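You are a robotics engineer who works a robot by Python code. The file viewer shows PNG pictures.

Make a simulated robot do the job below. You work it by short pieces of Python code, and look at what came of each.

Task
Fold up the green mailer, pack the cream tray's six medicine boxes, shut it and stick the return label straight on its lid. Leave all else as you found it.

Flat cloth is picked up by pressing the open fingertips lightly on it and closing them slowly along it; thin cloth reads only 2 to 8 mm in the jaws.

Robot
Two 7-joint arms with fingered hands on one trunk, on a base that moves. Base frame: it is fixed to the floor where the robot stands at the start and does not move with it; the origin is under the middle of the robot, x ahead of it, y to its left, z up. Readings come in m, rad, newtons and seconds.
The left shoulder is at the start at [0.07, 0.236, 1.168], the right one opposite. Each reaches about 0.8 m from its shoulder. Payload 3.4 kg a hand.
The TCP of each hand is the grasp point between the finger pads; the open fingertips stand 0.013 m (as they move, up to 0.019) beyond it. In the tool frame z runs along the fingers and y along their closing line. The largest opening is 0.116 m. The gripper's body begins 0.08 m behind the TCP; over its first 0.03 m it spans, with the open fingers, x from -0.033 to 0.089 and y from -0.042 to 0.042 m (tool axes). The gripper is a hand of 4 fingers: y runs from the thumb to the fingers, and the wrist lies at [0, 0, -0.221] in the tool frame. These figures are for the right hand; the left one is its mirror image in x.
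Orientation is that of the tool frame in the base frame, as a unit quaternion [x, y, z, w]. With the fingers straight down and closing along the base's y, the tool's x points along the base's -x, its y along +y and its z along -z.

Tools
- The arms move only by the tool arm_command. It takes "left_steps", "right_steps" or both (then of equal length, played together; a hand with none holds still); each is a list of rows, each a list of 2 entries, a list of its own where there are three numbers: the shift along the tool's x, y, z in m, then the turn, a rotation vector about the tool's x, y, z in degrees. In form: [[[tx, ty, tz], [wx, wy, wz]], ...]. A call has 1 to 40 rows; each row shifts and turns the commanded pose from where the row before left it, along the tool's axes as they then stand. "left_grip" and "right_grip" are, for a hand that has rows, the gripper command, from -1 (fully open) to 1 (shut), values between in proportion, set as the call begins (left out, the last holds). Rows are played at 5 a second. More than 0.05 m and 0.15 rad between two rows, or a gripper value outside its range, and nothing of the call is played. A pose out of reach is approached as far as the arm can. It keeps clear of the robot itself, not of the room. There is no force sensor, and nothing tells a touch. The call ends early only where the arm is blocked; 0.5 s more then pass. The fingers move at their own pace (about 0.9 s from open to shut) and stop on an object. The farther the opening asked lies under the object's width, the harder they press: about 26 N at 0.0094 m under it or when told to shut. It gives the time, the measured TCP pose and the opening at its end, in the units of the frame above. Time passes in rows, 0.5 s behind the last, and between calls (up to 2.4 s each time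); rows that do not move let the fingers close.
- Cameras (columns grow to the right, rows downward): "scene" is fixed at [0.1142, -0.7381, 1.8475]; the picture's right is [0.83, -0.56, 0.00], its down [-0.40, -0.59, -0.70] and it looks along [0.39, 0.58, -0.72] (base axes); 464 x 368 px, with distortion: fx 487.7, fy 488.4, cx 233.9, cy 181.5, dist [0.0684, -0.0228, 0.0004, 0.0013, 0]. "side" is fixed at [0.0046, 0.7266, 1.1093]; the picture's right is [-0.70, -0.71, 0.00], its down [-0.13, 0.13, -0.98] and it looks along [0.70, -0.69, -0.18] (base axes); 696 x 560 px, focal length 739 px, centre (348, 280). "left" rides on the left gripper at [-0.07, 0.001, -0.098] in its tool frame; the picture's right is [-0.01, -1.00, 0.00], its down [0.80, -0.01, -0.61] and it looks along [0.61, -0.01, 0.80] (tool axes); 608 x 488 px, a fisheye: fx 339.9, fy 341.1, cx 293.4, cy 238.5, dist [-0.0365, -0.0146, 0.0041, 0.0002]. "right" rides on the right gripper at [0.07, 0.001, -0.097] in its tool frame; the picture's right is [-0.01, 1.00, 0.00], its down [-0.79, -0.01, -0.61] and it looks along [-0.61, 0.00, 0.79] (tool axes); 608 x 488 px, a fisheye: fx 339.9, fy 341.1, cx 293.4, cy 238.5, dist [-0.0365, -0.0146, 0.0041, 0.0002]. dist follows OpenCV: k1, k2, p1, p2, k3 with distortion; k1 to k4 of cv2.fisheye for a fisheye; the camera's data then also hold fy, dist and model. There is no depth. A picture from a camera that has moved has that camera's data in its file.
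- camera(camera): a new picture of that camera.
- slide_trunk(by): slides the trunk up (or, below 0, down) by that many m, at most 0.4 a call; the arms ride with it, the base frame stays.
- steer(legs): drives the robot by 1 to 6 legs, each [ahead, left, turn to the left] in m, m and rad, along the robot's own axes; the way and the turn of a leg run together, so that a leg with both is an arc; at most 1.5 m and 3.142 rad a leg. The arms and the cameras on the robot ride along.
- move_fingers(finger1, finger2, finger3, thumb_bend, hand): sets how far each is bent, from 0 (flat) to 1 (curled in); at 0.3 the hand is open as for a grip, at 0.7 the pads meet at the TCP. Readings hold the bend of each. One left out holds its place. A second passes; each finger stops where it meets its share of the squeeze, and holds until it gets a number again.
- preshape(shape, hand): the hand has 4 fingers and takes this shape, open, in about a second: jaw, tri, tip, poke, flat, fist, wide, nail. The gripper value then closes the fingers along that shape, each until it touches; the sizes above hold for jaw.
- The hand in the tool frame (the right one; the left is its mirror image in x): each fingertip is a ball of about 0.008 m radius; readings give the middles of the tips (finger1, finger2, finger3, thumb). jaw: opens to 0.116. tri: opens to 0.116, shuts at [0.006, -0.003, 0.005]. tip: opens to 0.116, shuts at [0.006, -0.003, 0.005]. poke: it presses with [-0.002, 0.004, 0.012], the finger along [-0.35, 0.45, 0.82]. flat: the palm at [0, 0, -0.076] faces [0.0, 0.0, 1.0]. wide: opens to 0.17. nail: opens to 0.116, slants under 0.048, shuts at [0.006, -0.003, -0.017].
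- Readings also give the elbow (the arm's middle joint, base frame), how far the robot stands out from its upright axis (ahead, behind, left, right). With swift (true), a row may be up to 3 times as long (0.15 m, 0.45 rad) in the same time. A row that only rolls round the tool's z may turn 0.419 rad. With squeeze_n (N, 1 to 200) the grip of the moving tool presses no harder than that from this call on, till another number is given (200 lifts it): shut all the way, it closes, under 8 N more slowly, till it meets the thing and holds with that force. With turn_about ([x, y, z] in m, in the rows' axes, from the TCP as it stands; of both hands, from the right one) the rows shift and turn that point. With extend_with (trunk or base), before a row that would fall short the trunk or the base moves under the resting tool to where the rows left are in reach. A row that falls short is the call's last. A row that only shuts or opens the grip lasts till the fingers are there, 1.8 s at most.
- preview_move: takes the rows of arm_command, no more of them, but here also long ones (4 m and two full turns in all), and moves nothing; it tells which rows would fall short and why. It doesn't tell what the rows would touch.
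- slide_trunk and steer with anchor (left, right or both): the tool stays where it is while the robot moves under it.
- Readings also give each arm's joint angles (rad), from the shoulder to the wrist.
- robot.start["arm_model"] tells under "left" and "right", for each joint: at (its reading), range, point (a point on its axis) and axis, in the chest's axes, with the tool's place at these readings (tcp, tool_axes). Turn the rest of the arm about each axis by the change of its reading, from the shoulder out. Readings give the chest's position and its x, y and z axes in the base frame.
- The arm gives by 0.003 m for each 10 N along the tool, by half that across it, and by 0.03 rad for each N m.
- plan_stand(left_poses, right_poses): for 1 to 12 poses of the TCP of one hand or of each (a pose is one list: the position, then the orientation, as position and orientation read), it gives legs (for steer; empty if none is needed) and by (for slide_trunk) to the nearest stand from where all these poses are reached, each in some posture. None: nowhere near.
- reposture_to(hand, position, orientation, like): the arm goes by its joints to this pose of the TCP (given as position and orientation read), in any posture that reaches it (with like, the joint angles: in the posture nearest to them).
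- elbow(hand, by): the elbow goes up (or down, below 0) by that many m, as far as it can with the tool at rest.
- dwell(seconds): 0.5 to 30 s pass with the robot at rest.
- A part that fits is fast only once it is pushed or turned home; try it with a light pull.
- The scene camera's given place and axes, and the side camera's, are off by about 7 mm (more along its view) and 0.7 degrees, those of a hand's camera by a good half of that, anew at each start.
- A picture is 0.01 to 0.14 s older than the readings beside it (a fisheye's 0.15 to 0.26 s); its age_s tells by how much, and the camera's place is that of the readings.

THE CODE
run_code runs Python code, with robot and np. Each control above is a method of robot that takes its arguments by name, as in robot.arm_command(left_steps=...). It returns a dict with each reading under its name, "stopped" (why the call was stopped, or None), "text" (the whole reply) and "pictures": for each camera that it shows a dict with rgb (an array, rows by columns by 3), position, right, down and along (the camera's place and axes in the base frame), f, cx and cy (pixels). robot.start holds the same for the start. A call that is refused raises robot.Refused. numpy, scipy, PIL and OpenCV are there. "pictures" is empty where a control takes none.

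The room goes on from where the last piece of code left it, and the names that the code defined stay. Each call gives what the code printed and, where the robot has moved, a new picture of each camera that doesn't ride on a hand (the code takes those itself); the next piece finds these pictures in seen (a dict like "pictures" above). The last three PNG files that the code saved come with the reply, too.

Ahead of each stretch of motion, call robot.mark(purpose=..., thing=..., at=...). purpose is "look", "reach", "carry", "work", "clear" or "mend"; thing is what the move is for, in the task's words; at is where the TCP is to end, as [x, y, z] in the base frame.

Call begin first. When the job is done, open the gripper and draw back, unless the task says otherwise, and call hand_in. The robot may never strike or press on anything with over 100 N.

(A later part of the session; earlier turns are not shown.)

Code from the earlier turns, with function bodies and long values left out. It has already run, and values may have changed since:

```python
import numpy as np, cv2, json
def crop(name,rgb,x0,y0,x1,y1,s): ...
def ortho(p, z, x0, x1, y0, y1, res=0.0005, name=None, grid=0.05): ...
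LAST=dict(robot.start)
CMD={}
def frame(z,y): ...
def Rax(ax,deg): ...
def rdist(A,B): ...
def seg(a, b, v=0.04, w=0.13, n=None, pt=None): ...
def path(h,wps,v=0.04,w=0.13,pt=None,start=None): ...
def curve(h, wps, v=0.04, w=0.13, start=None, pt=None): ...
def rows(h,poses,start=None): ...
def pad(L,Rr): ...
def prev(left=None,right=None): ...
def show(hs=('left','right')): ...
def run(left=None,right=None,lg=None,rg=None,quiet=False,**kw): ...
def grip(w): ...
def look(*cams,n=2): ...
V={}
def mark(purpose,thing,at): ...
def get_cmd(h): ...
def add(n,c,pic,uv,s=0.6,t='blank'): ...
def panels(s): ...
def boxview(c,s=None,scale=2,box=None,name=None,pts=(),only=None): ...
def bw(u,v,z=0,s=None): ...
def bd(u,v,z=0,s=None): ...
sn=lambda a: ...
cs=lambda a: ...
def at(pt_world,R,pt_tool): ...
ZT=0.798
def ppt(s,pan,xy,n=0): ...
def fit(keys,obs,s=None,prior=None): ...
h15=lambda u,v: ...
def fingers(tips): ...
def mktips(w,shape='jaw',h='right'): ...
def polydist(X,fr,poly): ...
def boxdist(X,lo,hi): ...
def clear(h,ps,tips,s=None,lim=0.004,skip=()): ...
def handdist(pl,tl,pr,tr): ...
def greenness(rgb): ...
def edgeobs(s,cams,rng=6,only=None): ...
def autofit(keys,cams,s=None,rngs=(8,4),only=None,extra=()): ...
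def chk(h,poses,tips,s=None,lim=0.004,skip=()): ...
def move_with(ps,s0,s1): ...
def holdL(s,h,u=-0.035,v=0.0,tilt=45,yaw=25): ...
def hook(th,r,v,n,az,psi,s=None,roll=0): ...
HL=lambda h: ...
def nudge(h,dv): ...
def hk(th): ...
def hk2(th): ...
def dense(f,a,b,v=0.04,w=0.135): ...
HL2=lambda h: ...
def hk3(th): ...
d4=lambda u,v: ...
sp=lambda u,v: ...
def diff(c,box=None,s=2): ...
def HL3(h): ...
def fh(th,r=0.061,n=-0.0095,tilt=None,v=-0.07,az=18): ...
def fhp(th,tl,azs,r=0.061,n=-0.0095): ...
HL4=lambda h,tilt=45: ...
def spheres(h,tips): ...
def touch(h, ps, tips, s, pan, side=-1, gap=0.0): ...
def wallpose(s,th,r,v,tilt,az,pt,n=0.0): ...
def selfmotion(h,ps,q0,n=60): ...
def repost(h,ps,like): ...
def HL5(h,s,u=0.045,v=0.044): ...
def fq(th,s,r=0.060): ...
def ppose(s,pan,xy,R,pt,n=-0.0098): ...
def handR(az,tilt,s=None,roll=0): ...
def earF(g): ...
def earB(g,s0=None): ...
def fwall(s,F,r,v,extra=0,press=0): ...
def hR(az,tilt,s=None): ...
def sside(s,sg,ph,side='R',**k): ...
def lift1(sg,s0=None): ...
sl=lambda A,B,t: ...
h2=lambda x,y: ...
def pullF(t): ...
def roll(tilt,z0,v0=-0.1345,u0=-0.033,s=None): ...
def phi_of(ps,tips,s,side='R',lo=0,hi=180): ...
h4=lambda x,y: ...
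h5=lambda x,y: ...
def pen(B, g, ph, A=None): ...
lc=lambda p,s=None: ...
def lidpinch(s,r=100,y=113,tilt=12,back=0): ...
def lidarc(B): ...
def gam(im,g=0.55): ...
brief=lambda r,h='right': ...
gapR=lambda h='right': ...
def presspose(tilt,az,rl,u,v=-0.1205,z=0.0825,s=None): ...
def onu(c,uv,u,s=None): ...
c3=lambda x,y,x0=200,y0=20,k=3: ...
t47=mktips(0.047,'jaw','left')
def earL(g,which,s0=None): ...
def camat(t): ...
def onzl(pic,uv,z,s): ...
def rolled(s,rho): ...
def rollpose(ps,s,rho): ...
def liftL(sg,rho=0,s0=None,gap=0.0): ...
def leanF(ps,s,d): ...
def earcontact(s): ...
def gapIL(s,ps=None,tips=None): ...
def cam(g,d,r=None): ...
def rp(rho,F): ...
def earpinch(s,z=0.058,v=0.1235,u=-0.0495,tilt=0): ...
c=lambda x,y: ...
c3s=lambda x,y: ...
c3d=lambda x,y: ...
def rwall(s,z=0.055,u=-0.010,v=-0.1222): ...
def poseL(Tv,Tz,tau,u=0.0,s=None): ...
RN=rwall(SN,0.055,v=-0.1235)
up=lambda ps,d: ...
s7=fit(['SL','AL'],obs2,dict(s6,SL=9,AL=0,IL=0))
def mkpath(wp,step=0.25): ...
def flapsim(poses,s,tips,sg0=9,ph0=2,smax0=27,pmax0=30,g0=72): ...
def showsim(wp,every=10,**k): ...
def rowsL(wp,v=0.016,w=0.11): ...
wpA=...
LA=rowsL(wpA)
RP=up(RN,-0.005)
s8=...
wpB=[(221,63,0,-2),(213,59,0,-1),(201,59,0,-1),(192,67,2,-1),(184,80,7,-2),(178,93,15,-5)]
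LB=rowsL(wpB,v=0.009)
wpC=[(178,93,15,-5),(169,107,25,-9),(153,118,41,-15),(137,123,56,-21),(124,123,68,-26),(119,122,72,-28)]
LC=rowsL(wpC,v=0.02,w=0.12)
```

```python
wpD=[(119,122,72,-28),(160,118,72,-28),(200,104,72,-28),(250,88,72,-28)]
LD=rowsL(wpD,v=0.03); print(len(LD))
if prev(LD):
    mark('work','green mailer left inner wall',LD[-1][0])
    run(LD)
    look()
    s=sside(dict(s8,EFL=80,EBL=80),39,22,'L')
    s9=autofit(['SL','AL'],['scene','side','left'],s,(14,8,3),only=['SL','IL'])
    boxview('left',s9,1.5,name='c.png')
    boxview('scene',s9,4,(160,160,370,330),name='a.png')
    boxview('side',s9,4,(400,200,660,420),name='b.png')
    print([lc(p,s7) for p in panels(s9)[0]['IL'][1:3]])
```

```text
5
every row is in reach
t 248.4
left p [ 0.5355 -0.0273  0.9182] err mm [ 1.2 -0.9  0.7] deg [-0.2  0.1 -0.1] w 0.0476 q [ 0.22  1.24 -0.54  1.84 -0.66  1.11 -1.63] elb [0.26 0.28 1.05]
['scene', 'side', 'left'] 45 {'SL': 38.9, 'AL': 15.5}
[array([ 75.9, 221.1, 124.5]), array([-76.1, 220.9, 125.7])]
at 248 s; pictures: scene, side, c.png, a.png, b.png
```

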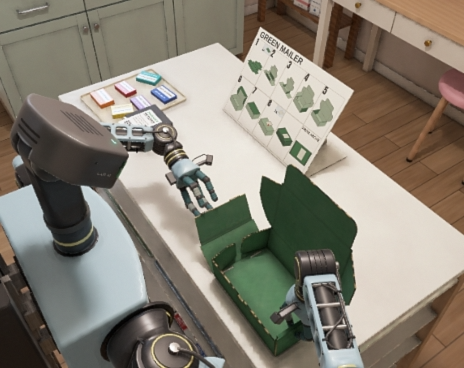

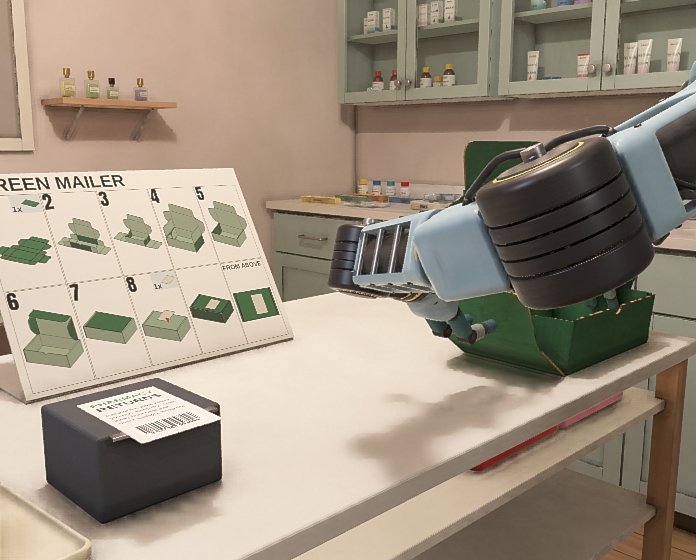

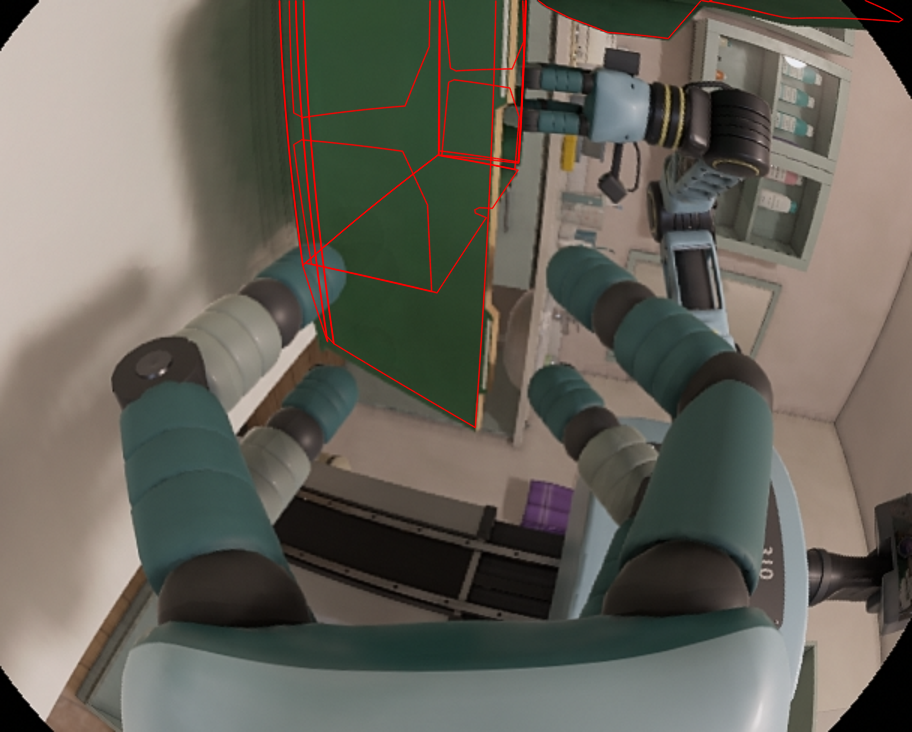

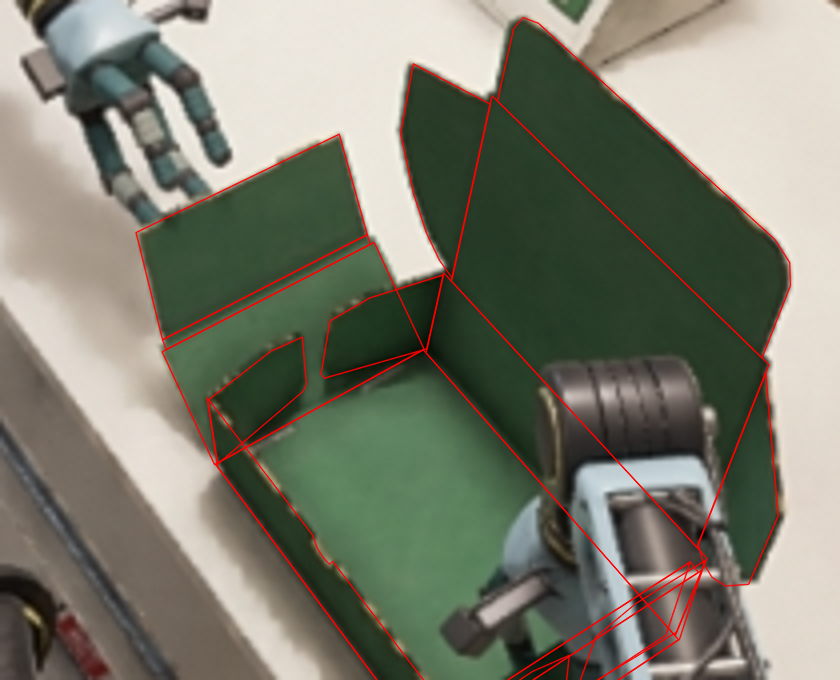

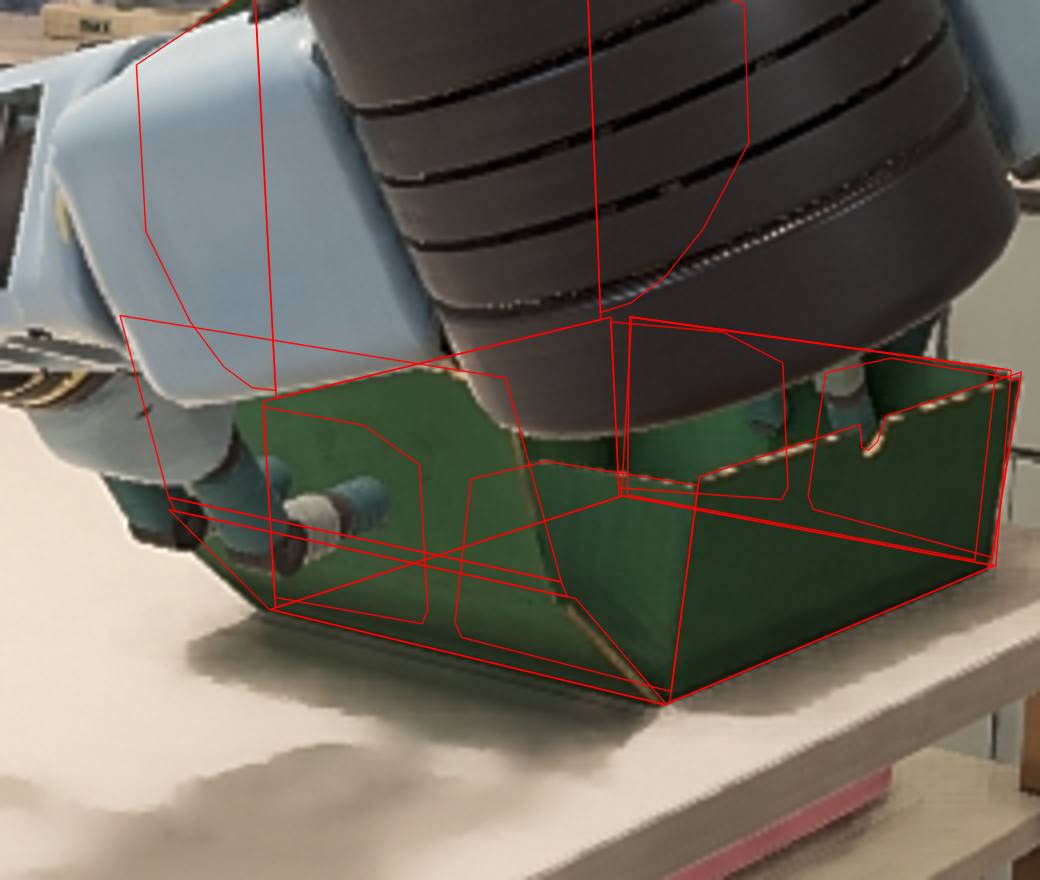

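```python
S2=BX=SN=s7=dict(s7,x=0.5603,y=-0.2723,yaw=-0.3,B=84.1)
def poseI(Iv,Iz,tau,u=-28): return (Iv+63*cs(tau),Iz-63*sn(tau),tau,u)
wpE=[(250,88,72,-28),poseI(238,127,72),poseI(228,106,72),poseI(214,99,72),poseI(172,123,72),poseI(140,128,70),(146,67,65,-28),(135.5,66,58,-28)]
print(np.round(wpE))
showsim(wpE,every=15,sg0=38,ph0=26,smax0=81,pmax0=66,g0=80)
wpF=[(135.5,66,58,-28),(135,66,40,-28),(134.8,66,20,-28),(134.5,62,4,-28),(134.5,50,0,-28),(134.5,38,0,-28)]
showsim(wpF,every=10,sg0=88,ph0=42,smax0=88,pmax0=66,g0=90)
```

```text
[[250.  88.  72. -28.]
 [257.  67.  72. -28.]
 [247.  46.  72. -28.]
 [233.  39.  72. -28.]
 [191.  63.  72. -28.]
 [162.  69.  70. -28.]
 [146.  67.  65. -28.]
 [136.  66.  58. -28.]]
[250.  88.  72. -28.] (38.0, 23.5, 72.0, 'f3_tip', 17.1, 17) [227. 122.] {}
[257.  74.  72. -28.] (38.0, 23.5, 72.0, 'f3_tip', 6.2, 6) [227. 122.] {}
[256.  59.  72. -28.] (38.0, 25.0, 72.0, 'f3_nail', -0.1, 0) [226. 123.] {}
[248.  46.  72. -28.] (38.0, 26.5, 72.0, 'th_nail', 0.3, 0) [224. 124.] {}
[234.  39.  72. -28.] (38.0, 36.0, 72.0, 'f3_nail', 0.1, 0) [211. 129.] {}
[221.  43.  72. -28.] (38.0, 50.5, 72.0, 'f3_nail', -0.2, 0) [191. 132.] {}
[209.  53.  72. -28.] (38.0, 62.5, 72.0, 'f3_nail', -0.1, 0) [175. 131.] {}
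[196.  62.  72. -28.] (38.0, 70.5, 72.0, 'f1_nail', -1.3, -1) [164. 128.] {}
[181.  66.  72. -28.] (29.0, 112.0, 72.0, 'f1_nail', -1.2, 33) [134.  94.] {}
[166.  69.  71. -28.] (27.0, 123.0, 72.0, 'f1_nail', -1.3, 40) [128.  82.] {}
[152.  68.  67. -28.] (31.5, 136.0, 75.0, 'f2_nail', -0.2, 53) [115.  65.] {'EFL': ('f1_tip', 0.4)}
[137.  66.  59. -28.] (37.0, 141.5, 86.0, 'f2_nail', -0.1, 55) [108.  56.] {'EFL': ('f1_tip', -0.0)}
[136.  66.  58. -28.] (36.0, 141.5, 87.0, 'f1_nail', -0.2, 54) [109.  57.] {'EFL': ('f1_tip', 0.3)}
[136.  66.  58. -28.] (89.5, 45.5, 90.0, 'th_nail', -0.0, 0) [ 69. 140.] {'EFL': ('f1_tip', 4.3)}
[135.  66.  51. -28.] (89.0, 56.0, 90.0, 'f3_tip', -0.2, 0) [ 60. 129.] {'EFL': ('f2_tip', 4.0)}
[135.  66.  45. -28.] (89.0, 65.5, 90.0, 'f1_tip', -0.2, 0) [ 53. 118.] {'EFL': ('f1_tip', 3.8)}
[135.  66.  38. -28.] (89.5, 74.0, 90.0, 'th_tip', -0.0, 0) [ 48. 106.] {'EFL': ('f2_tip', 3.7)}
[135.  66.  31. -28.] (89.5, 83.0, 90.0, 'th_tip', 0.1, 0) [45. 94.] {'EFL': ('f2_tip', 3.7)}
[135.  66.  25. -28.] (89.5, 91.5, 90.0, 'f3_tip', 0.1, 0) [44. 82.] {'EFL': ('f2_tip', 3.6)}
[135.  66.  18. -28.] (89.5, 99.5, 90.0, 'f3_tip', -0.2, 0) [45. 71.] {'EFL': ('f2_tip', 3.5)}
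[135.  65.  11. -28.] (89.5, 109.5, 90.0, 'f1_tip', -0.1, 0) [48. 58.] {'EFL': ('f2_tip', 3.4)}
[135.  62.   4. -28.] (89.5, 118.5, 90.0, 'f1_tip', -0.2, 0) [52. 46.] {'EFL': ('f1_tip', 3.3)}
[134.  53.   0. -28.] (89.5, 130.0, 90.0, 'th_tip', -0.2, 0) [60. 33.] {'EFL': ('f1_tip', 3.3)}
[134.  43.   0. -28.] (89.0, 137.5, 90.0, 'f1_tip', -0.4, 0) [67. 26.] {'EFL': ('f2_tip', 3.3)}
[134.  38.   0. -28.] (89.0, 140.5, 90.0, 'f3_tip', -0.4, 0) [70. 23.] {'EFL': ('f2_tip', 3.3)}
at 248 s; pictures: none, as the robot has not moved
```

```python
wpE=[(250,88,72,-28),poseI(242,128,72),poseI(234,107,72),poseI(216,99,72),poseI(186,116,72)]
LE=rowsL(wpE,v=0.018); print(len(LE))
chk('left',LE,t47,s9,0.006,skip=('IL',))
if prev(LE):
    mark('work','green mailer left inner wall',LE[-1][0])
    run(LE)
    look()
    s=sside(dict(s7,EFL=84,EBL=84),52,34,'L')
    s9=autofit(['SL','AL'],['scene','side','left'],s,(14,8,3),only=['SL','IL'])
    boxview('left',s9,1.5,name='c.png')
    boxview('scene',s9,4,(160,160,370,330),name='a.png')
    boxview('side',s9,4,(400,200,660,420),name='b.png')
```

```text
6
every row is in reach
t 250.2
left p [ 0.5332 -0.0721  0.8862] err mm [-0.2 -0.4  0.6] deg [-0.   0.1 -0.2] w 0.0476 q [ 0.28  1.12 -0.66  1.85 -0.77  1.01 -1.6 ] elb [0.27 0.27 1.02]
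['scene', 'side', 'left'] 38 {'SL': 57.3, 'AL': 8.9}
at 250 s; pictures: scene, side, c.png, a.png, b.png
```

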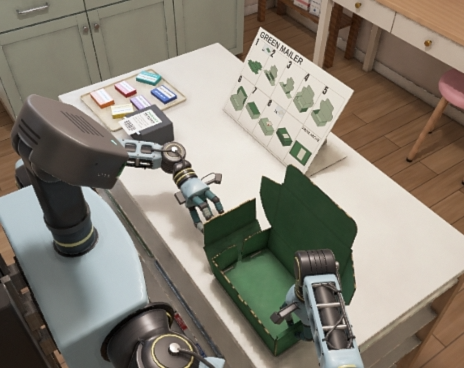

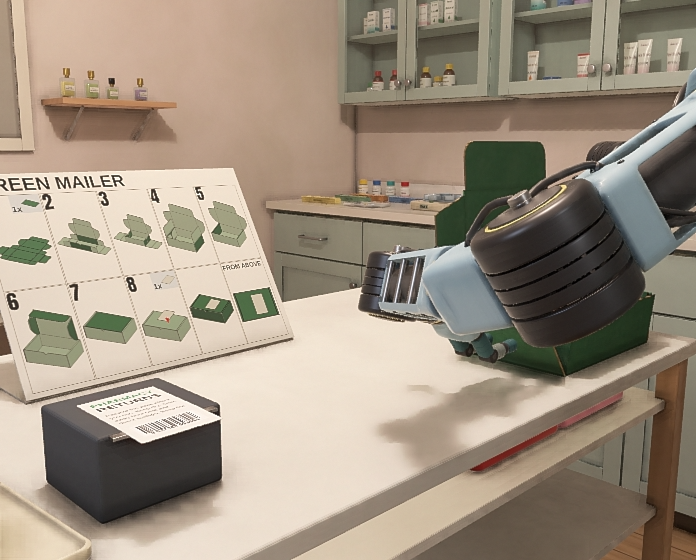

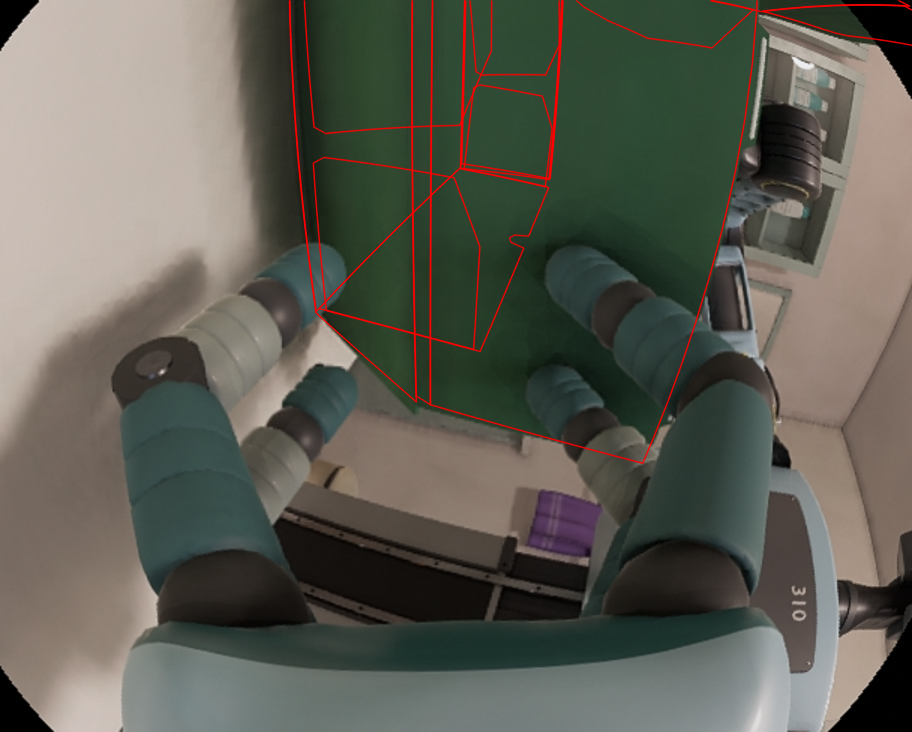

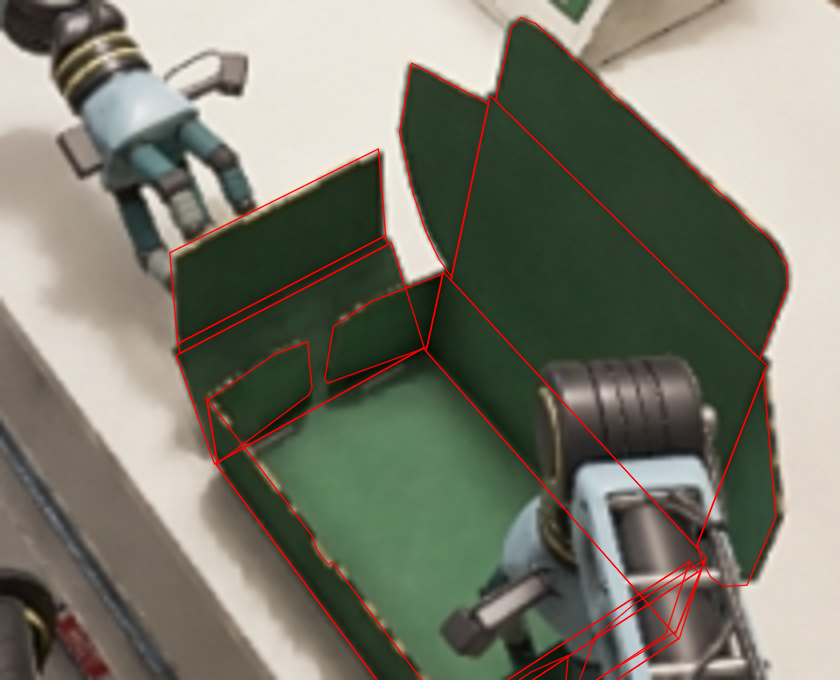

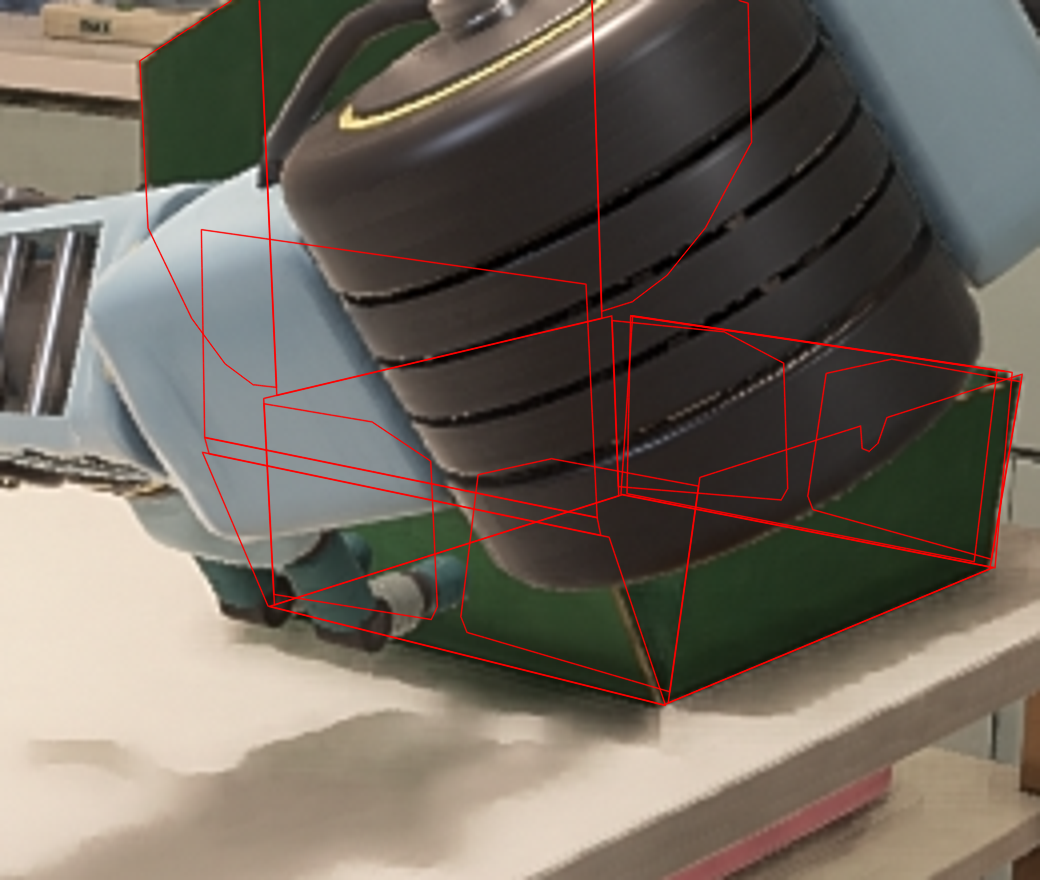

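```python
wpF=[poseI(186,116,72),poseI(165,125,72),(160,68,70,-28),(145,66,65,-28),(136,66,57,-28),(135.3,66,40,-28),(135.3,66,20,-28),(135.3,62,5,-28),(135.3,52,0,-28),(135.3,46,0,-28)]
LF=rowsL(wpF,v=0.014,w=0.11); print(len(LF))
if prev(LF):
    mark('work','green mailer left inner wall',LF[-1][0])
    run(LF,[RP])
    look()
    s=sside(dict(s7,EFL=90,EBL=90),89,135,'L')
    s9=autofit(['x','y','yaw','roll','B'],['scene','side','right'],s,(6,3),only=['L','T','DL','DR','B','SR','F'])
    boxview('left',s9,1.5,name='c.png')
    boxview('scene',s9,4,(160,160,370,330),name='a.png')
    boxview('side',s9,4,(400,200,660,420),name='b.png')
```

```text
16
every row is in reach
t 253.9
left p [ 0.5332 -0.1692  0.8514] err mm [ 0.4 -0.8  2.4] deg [-0.  -0.3  0.1] w 0.0475 q [ 1.14  0.45 -1.37  1.89 -1.94  1.69 -0.2 ] elb [0.45 0.13 1.05]
right p [ 0.55   -0.3933  0.8572] err mm [0.  0.2 4.2] deg [ 0.2 -0.   0.3] w 0.008 q [ 1.18  0.95 -1.36  2.05  1.32 -1.57 -0.5 ] elb [ 0.38 -0.65  1.09]
['scene', 'side', 'right'] 138 {'x': 0.5607, 'y': -0.2736, 'yaw': -0.1, 'roll': -0.2, 'B': 84.4}
at 254 s; pictures: scene, side, c.png, a.png, b.png
```

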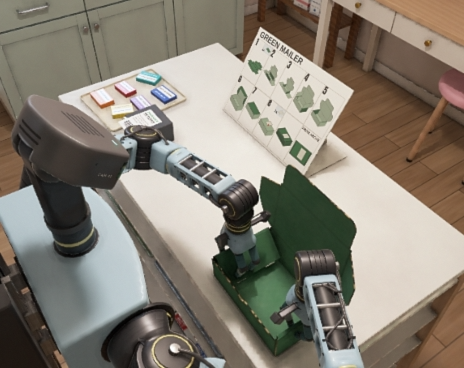

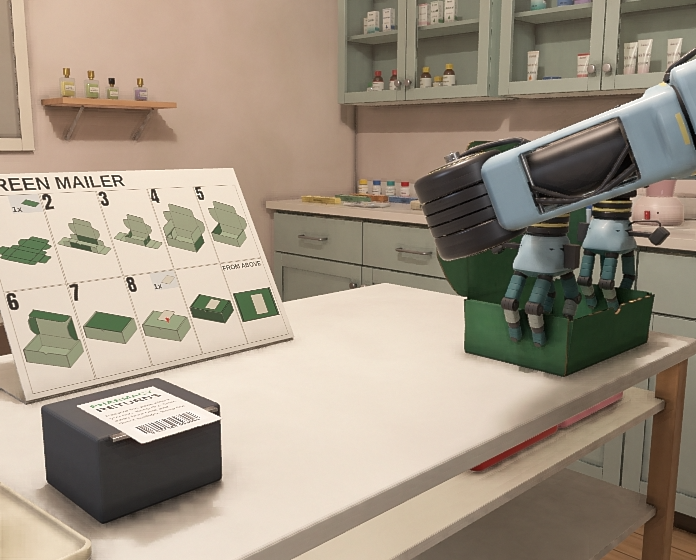

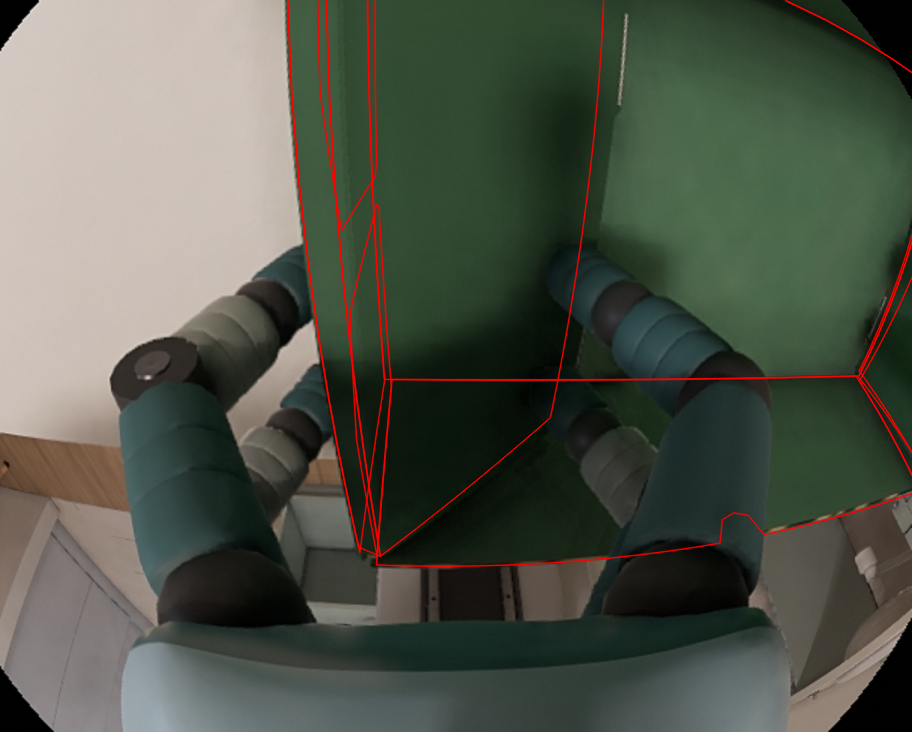

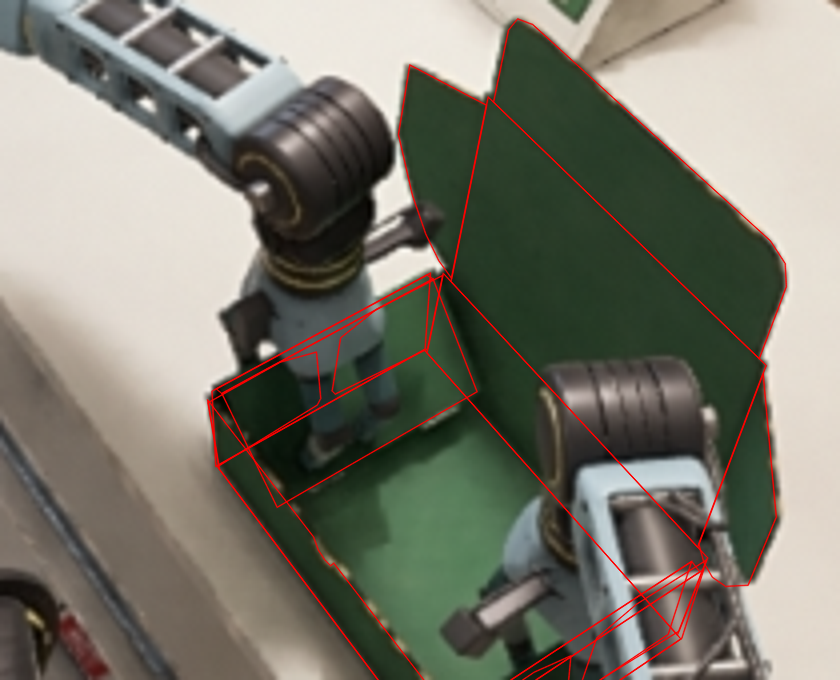

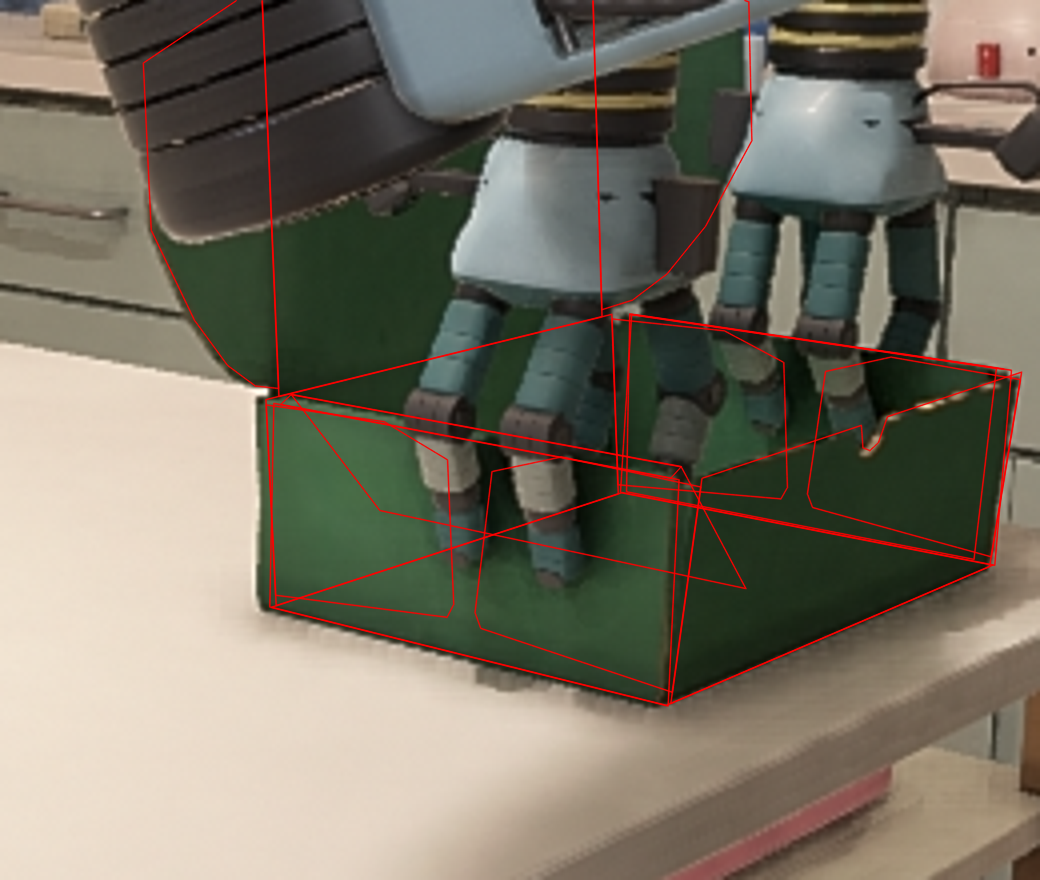

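```python
def lwall(z,v=122.3,u=-28,s=None):
    s=s or S2; return at(bw(u/1000,v/1000,z/1000,s),handR(-90,0,s,180),[0,0,0.005])
L1=[lwall(38,105.5),lwall(31,108.5),lwall(26,111.5),lwall(23,113.3)]
R1=[RP,up(RN,-0.002),RN,RN]
mark('work','green mailer left inner wall',lwall(19)[0])
run(L1,R1,lg=grip(0.027),rg=grip(0.036),quiet=True)
print(gapR('left'),LAST['left_width'],LAST['right_width'])
L2=[lwall(21,115),lwall(19.5,117),lwall(19,119),lwall(19,121),lwall(19,122.3)]+[lwall(19,122.3)]*7
run(L2,None,lg=1,squeeze_n=200)
print(gapR('left'),np.round(np.array(LAST['left_fingertips'])*1000,1))
look()
s=sside(dict(s7,EFL=90,EBL=90),89,181,'L')
s9=autofit(['x','y','yaw','roll','B'],['scene','side','right'],s,(6,3),only=['L','T','DL','DR','B','SR','F'])
boxview('left',s9,1.5,name='c.png')
crop('a.png',gam(V['scene']['rgb']),190,200,330,330,6)
crop('b.png',gam(V['right']['rgb']),440,100,608,400,4)
```

```text
33.1 0.0266 0.0365
t 258.0
left p [ 0.5332 -0.1529  0.8253] err mm [ 0.3 -3.   3.3] deg [-0.1 -0.2 -0. ] w 0.0183 q [ 1.1   0.51 -1.4   1.9  -1.98  1.63 -0.24] elb [0.44 0.14 1.04]
18.1 [[-19.3   7.3   1.2]
 [ 18.6   7.3   1.2]
 [ 18.3 -10.8   0.7]
 [-18.9 -10.9   1. ]]
['scene', 'side', 'right'] 136 {'x': 0.5594, 'y': -0.2771, 'yaw': -0.5, 'roll': 0.0, 'B': 83.7}
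at 258 s; pictures: scene, side, c.png, a.png, b.png
```

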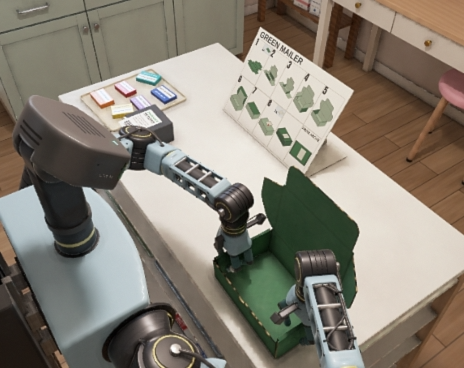

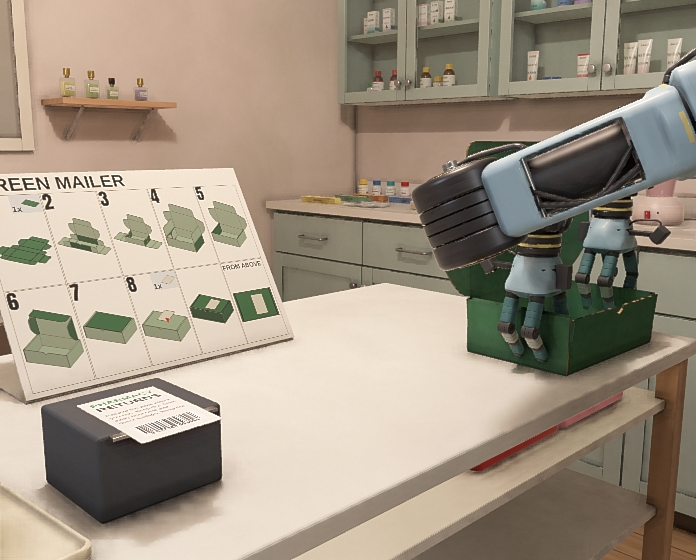

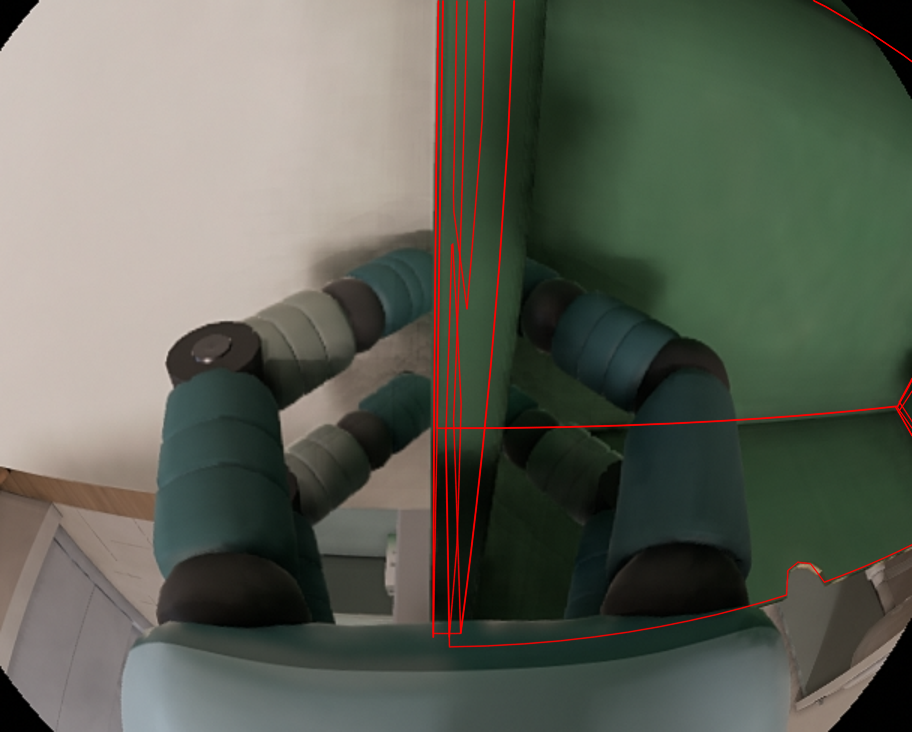

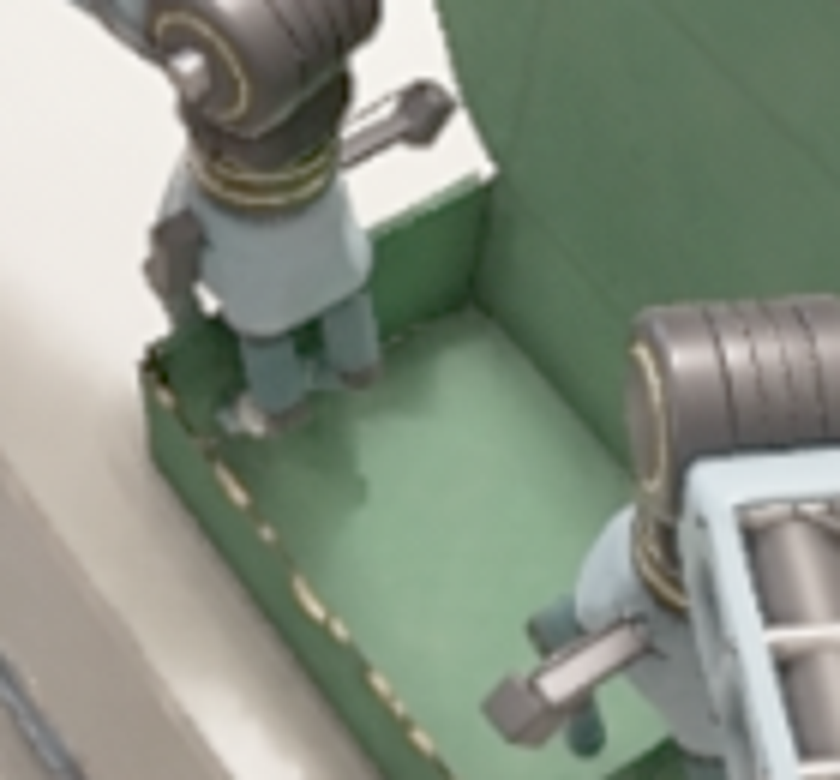

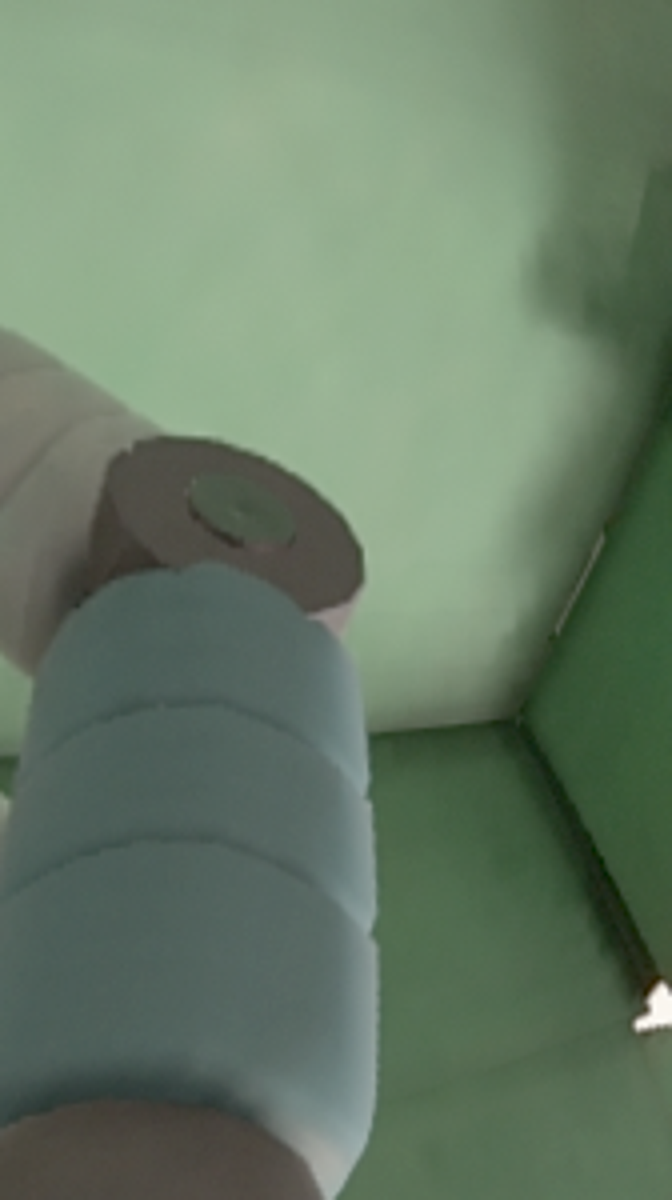

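```python
SC=dict(s9,y=-0.2752,roll=0,pitch=0)
RC=rwall(SC,0.055,v=-0.1235); LC0=lwall(21.5,122.3)
mark('reach','green mailer right wall',RC[0])
run([LC0]*7,[RC]*7,rg=1,squeeze_n=200)
print(gapR('right'),gapR('left'))
print([ (k,LAST[k]) for k in LAST if k.startswith(('robot','chest','trunk','stands'))])
look()
s10=autofit(['x','y','yaw','roll','B'],['scene','side','right'],SC,(6,3),only=['L','T','DL','DR','B','SR','F'])
boxview('right',s10,1.5,name='c.png')
ortho(V['scene'],ZT+0.022,0.44,0.86,0.30,0.82,res=0.0006,name='a.png')
```

```text
t 260.4
left p [ 0.534  -0.1517  0.8258] err mm [ 1.1 -1.8  1.3] deg [-0.1 -0.1 -0. ] w 0.0184 q [ 1.1   0.51 -1.4   1.9  -1.98  1.64 -0.24] elb [0.44 0.14 1.04]
right p [ 0.5488 -0.3978  0.8588] err mm [0.6 0.8 0.8] deg [0.1 0.3 0.2] w 0.0074 q [ 1.18  0.96 -1.35  2.06  1.33 -1.58 -0.49] elb [ 0.38 -0.65  1.09]
18.8 18.1
[('trunk travel left (down, up)', [-0.655, 0.285]), ('robot x, y, heading', [0.1331, -0.2073, 0.003]), ('stands out', [0.49, 0.263, 0.406, 0.512]), ('chest position', [0.1419, -0.2064, 1.1479]), ('chest axes', [[1.0, 0.0001, -0.0023], [-0.0001, 1.0, 0.0008], [0.0023, -0.0008, 1.0]])]
['scene', 'side', 'right'] 143 {'x': 0.5598, 'y': -0.2772, 'yaw': -0.7, 'roll': -0.3, 'B': 83.8}
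at 260 s; pictures: scene, side, c.png, a.png
```

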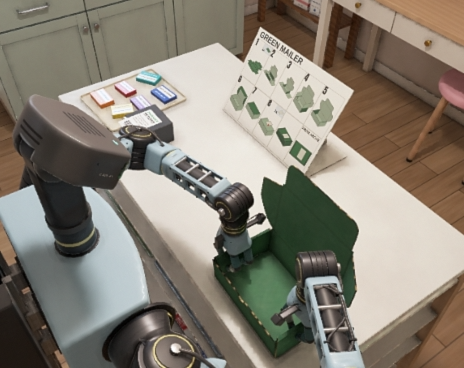

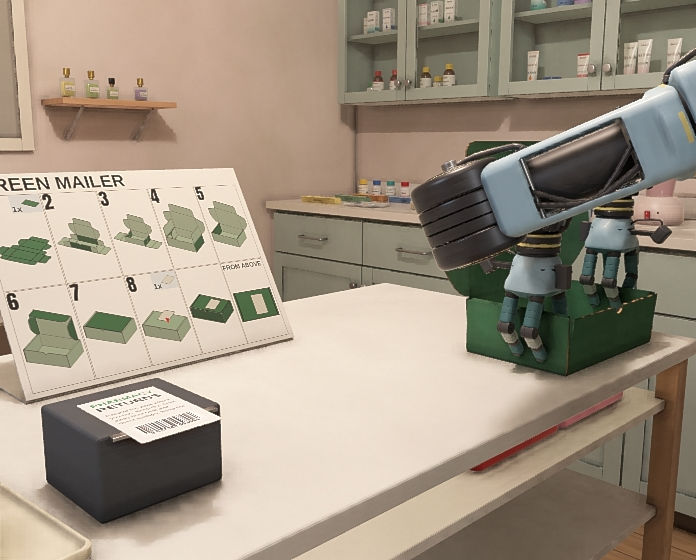

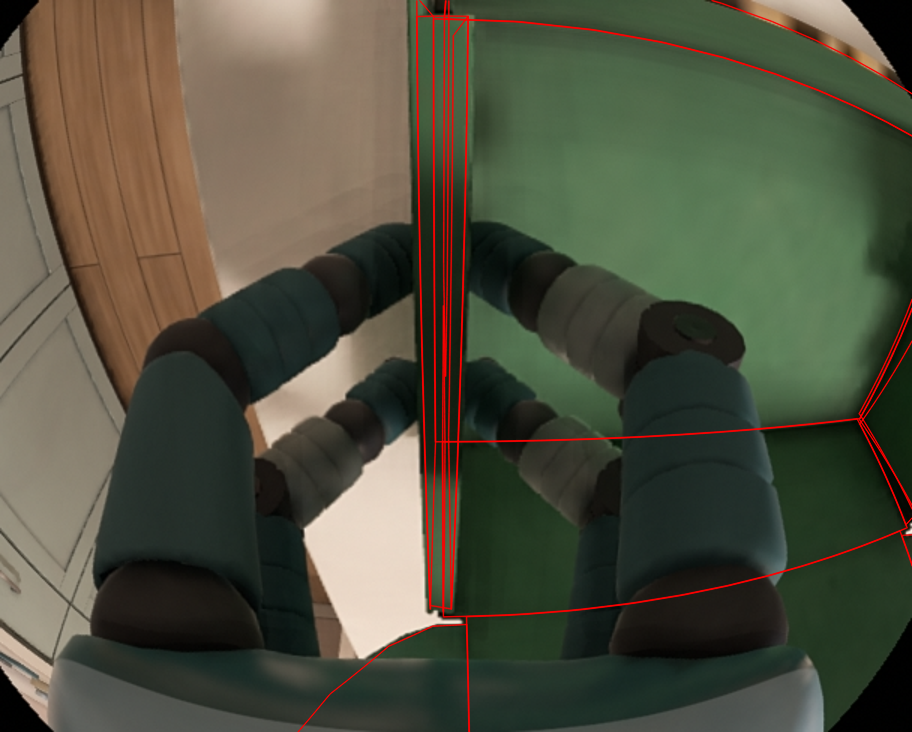

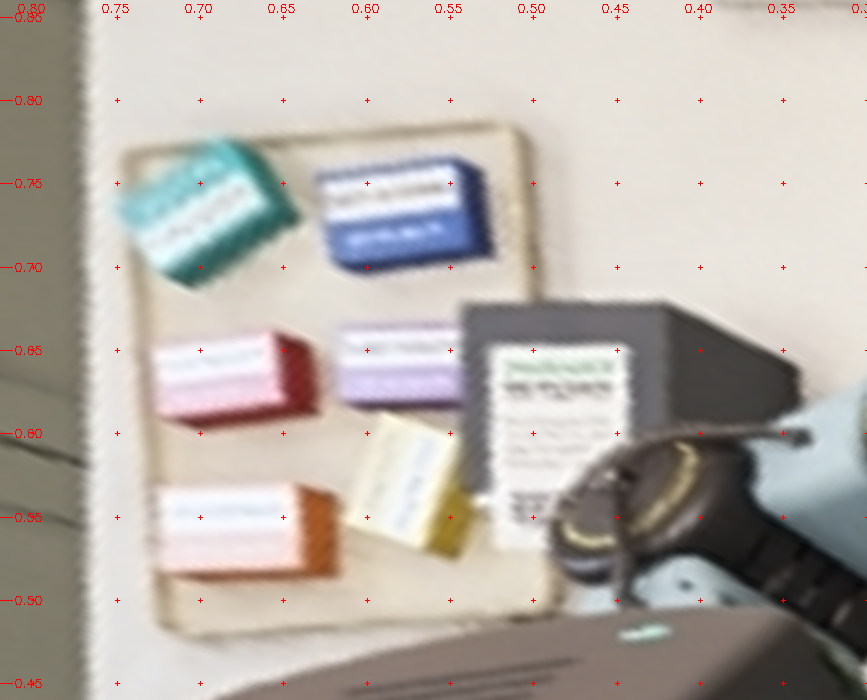

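```python
mark('carry','green mailer',CMD['right'][0]+[0.025,0.433,0])
run([up(CMD['left'],d) for d in (0.006,0.014,0.02)],[up(CMD['right'],d) for d in (0.006,0.014,0.02)])
b0=np.array(LAST['robot x, y, heading']); C0={h:CMD[h] for h in CMD}
look('side','scene')
s=autofit(['x','y','z','yaw','roll','pitch'],['scene','side'],dict(s10,z=s10['z']+0.02),(8,4),only=['L','T','DL','DR','B','SR','F'])
boxview('side',s,4,(400,120,680,400),name='b.png')
```

```text
t 261.6
left p [ 0.5332 -0.1513  0.8434] err mm [ 0.3 -1.4 -1.1] deg [-0.1  0.  -0.2] w 0.0183 q [ 1.13  0.51 -1.37  1.93 -1.94  1.67 -0.22] elb [0.44 0.14 1.05]
right p [ 0.5482 -0.3963  0.8785] err mm [-0.   2.3  0.5] deg [0.  0.3 0.3] w 0.0074 q [ 1.21  0.97 -1.32  2.08  1.37 -1.62 -0.49] elb [ 0.38 -0.65  1.09]
['scene', 'side'] 148 {'x': 0.5603, 'y': -0.2772, 'z': 0.8185, 'yaw': -0.4, 'roll': -0.8, 'pitch': 0.0}
at 262 s; pictures: scene, side, b.png
```

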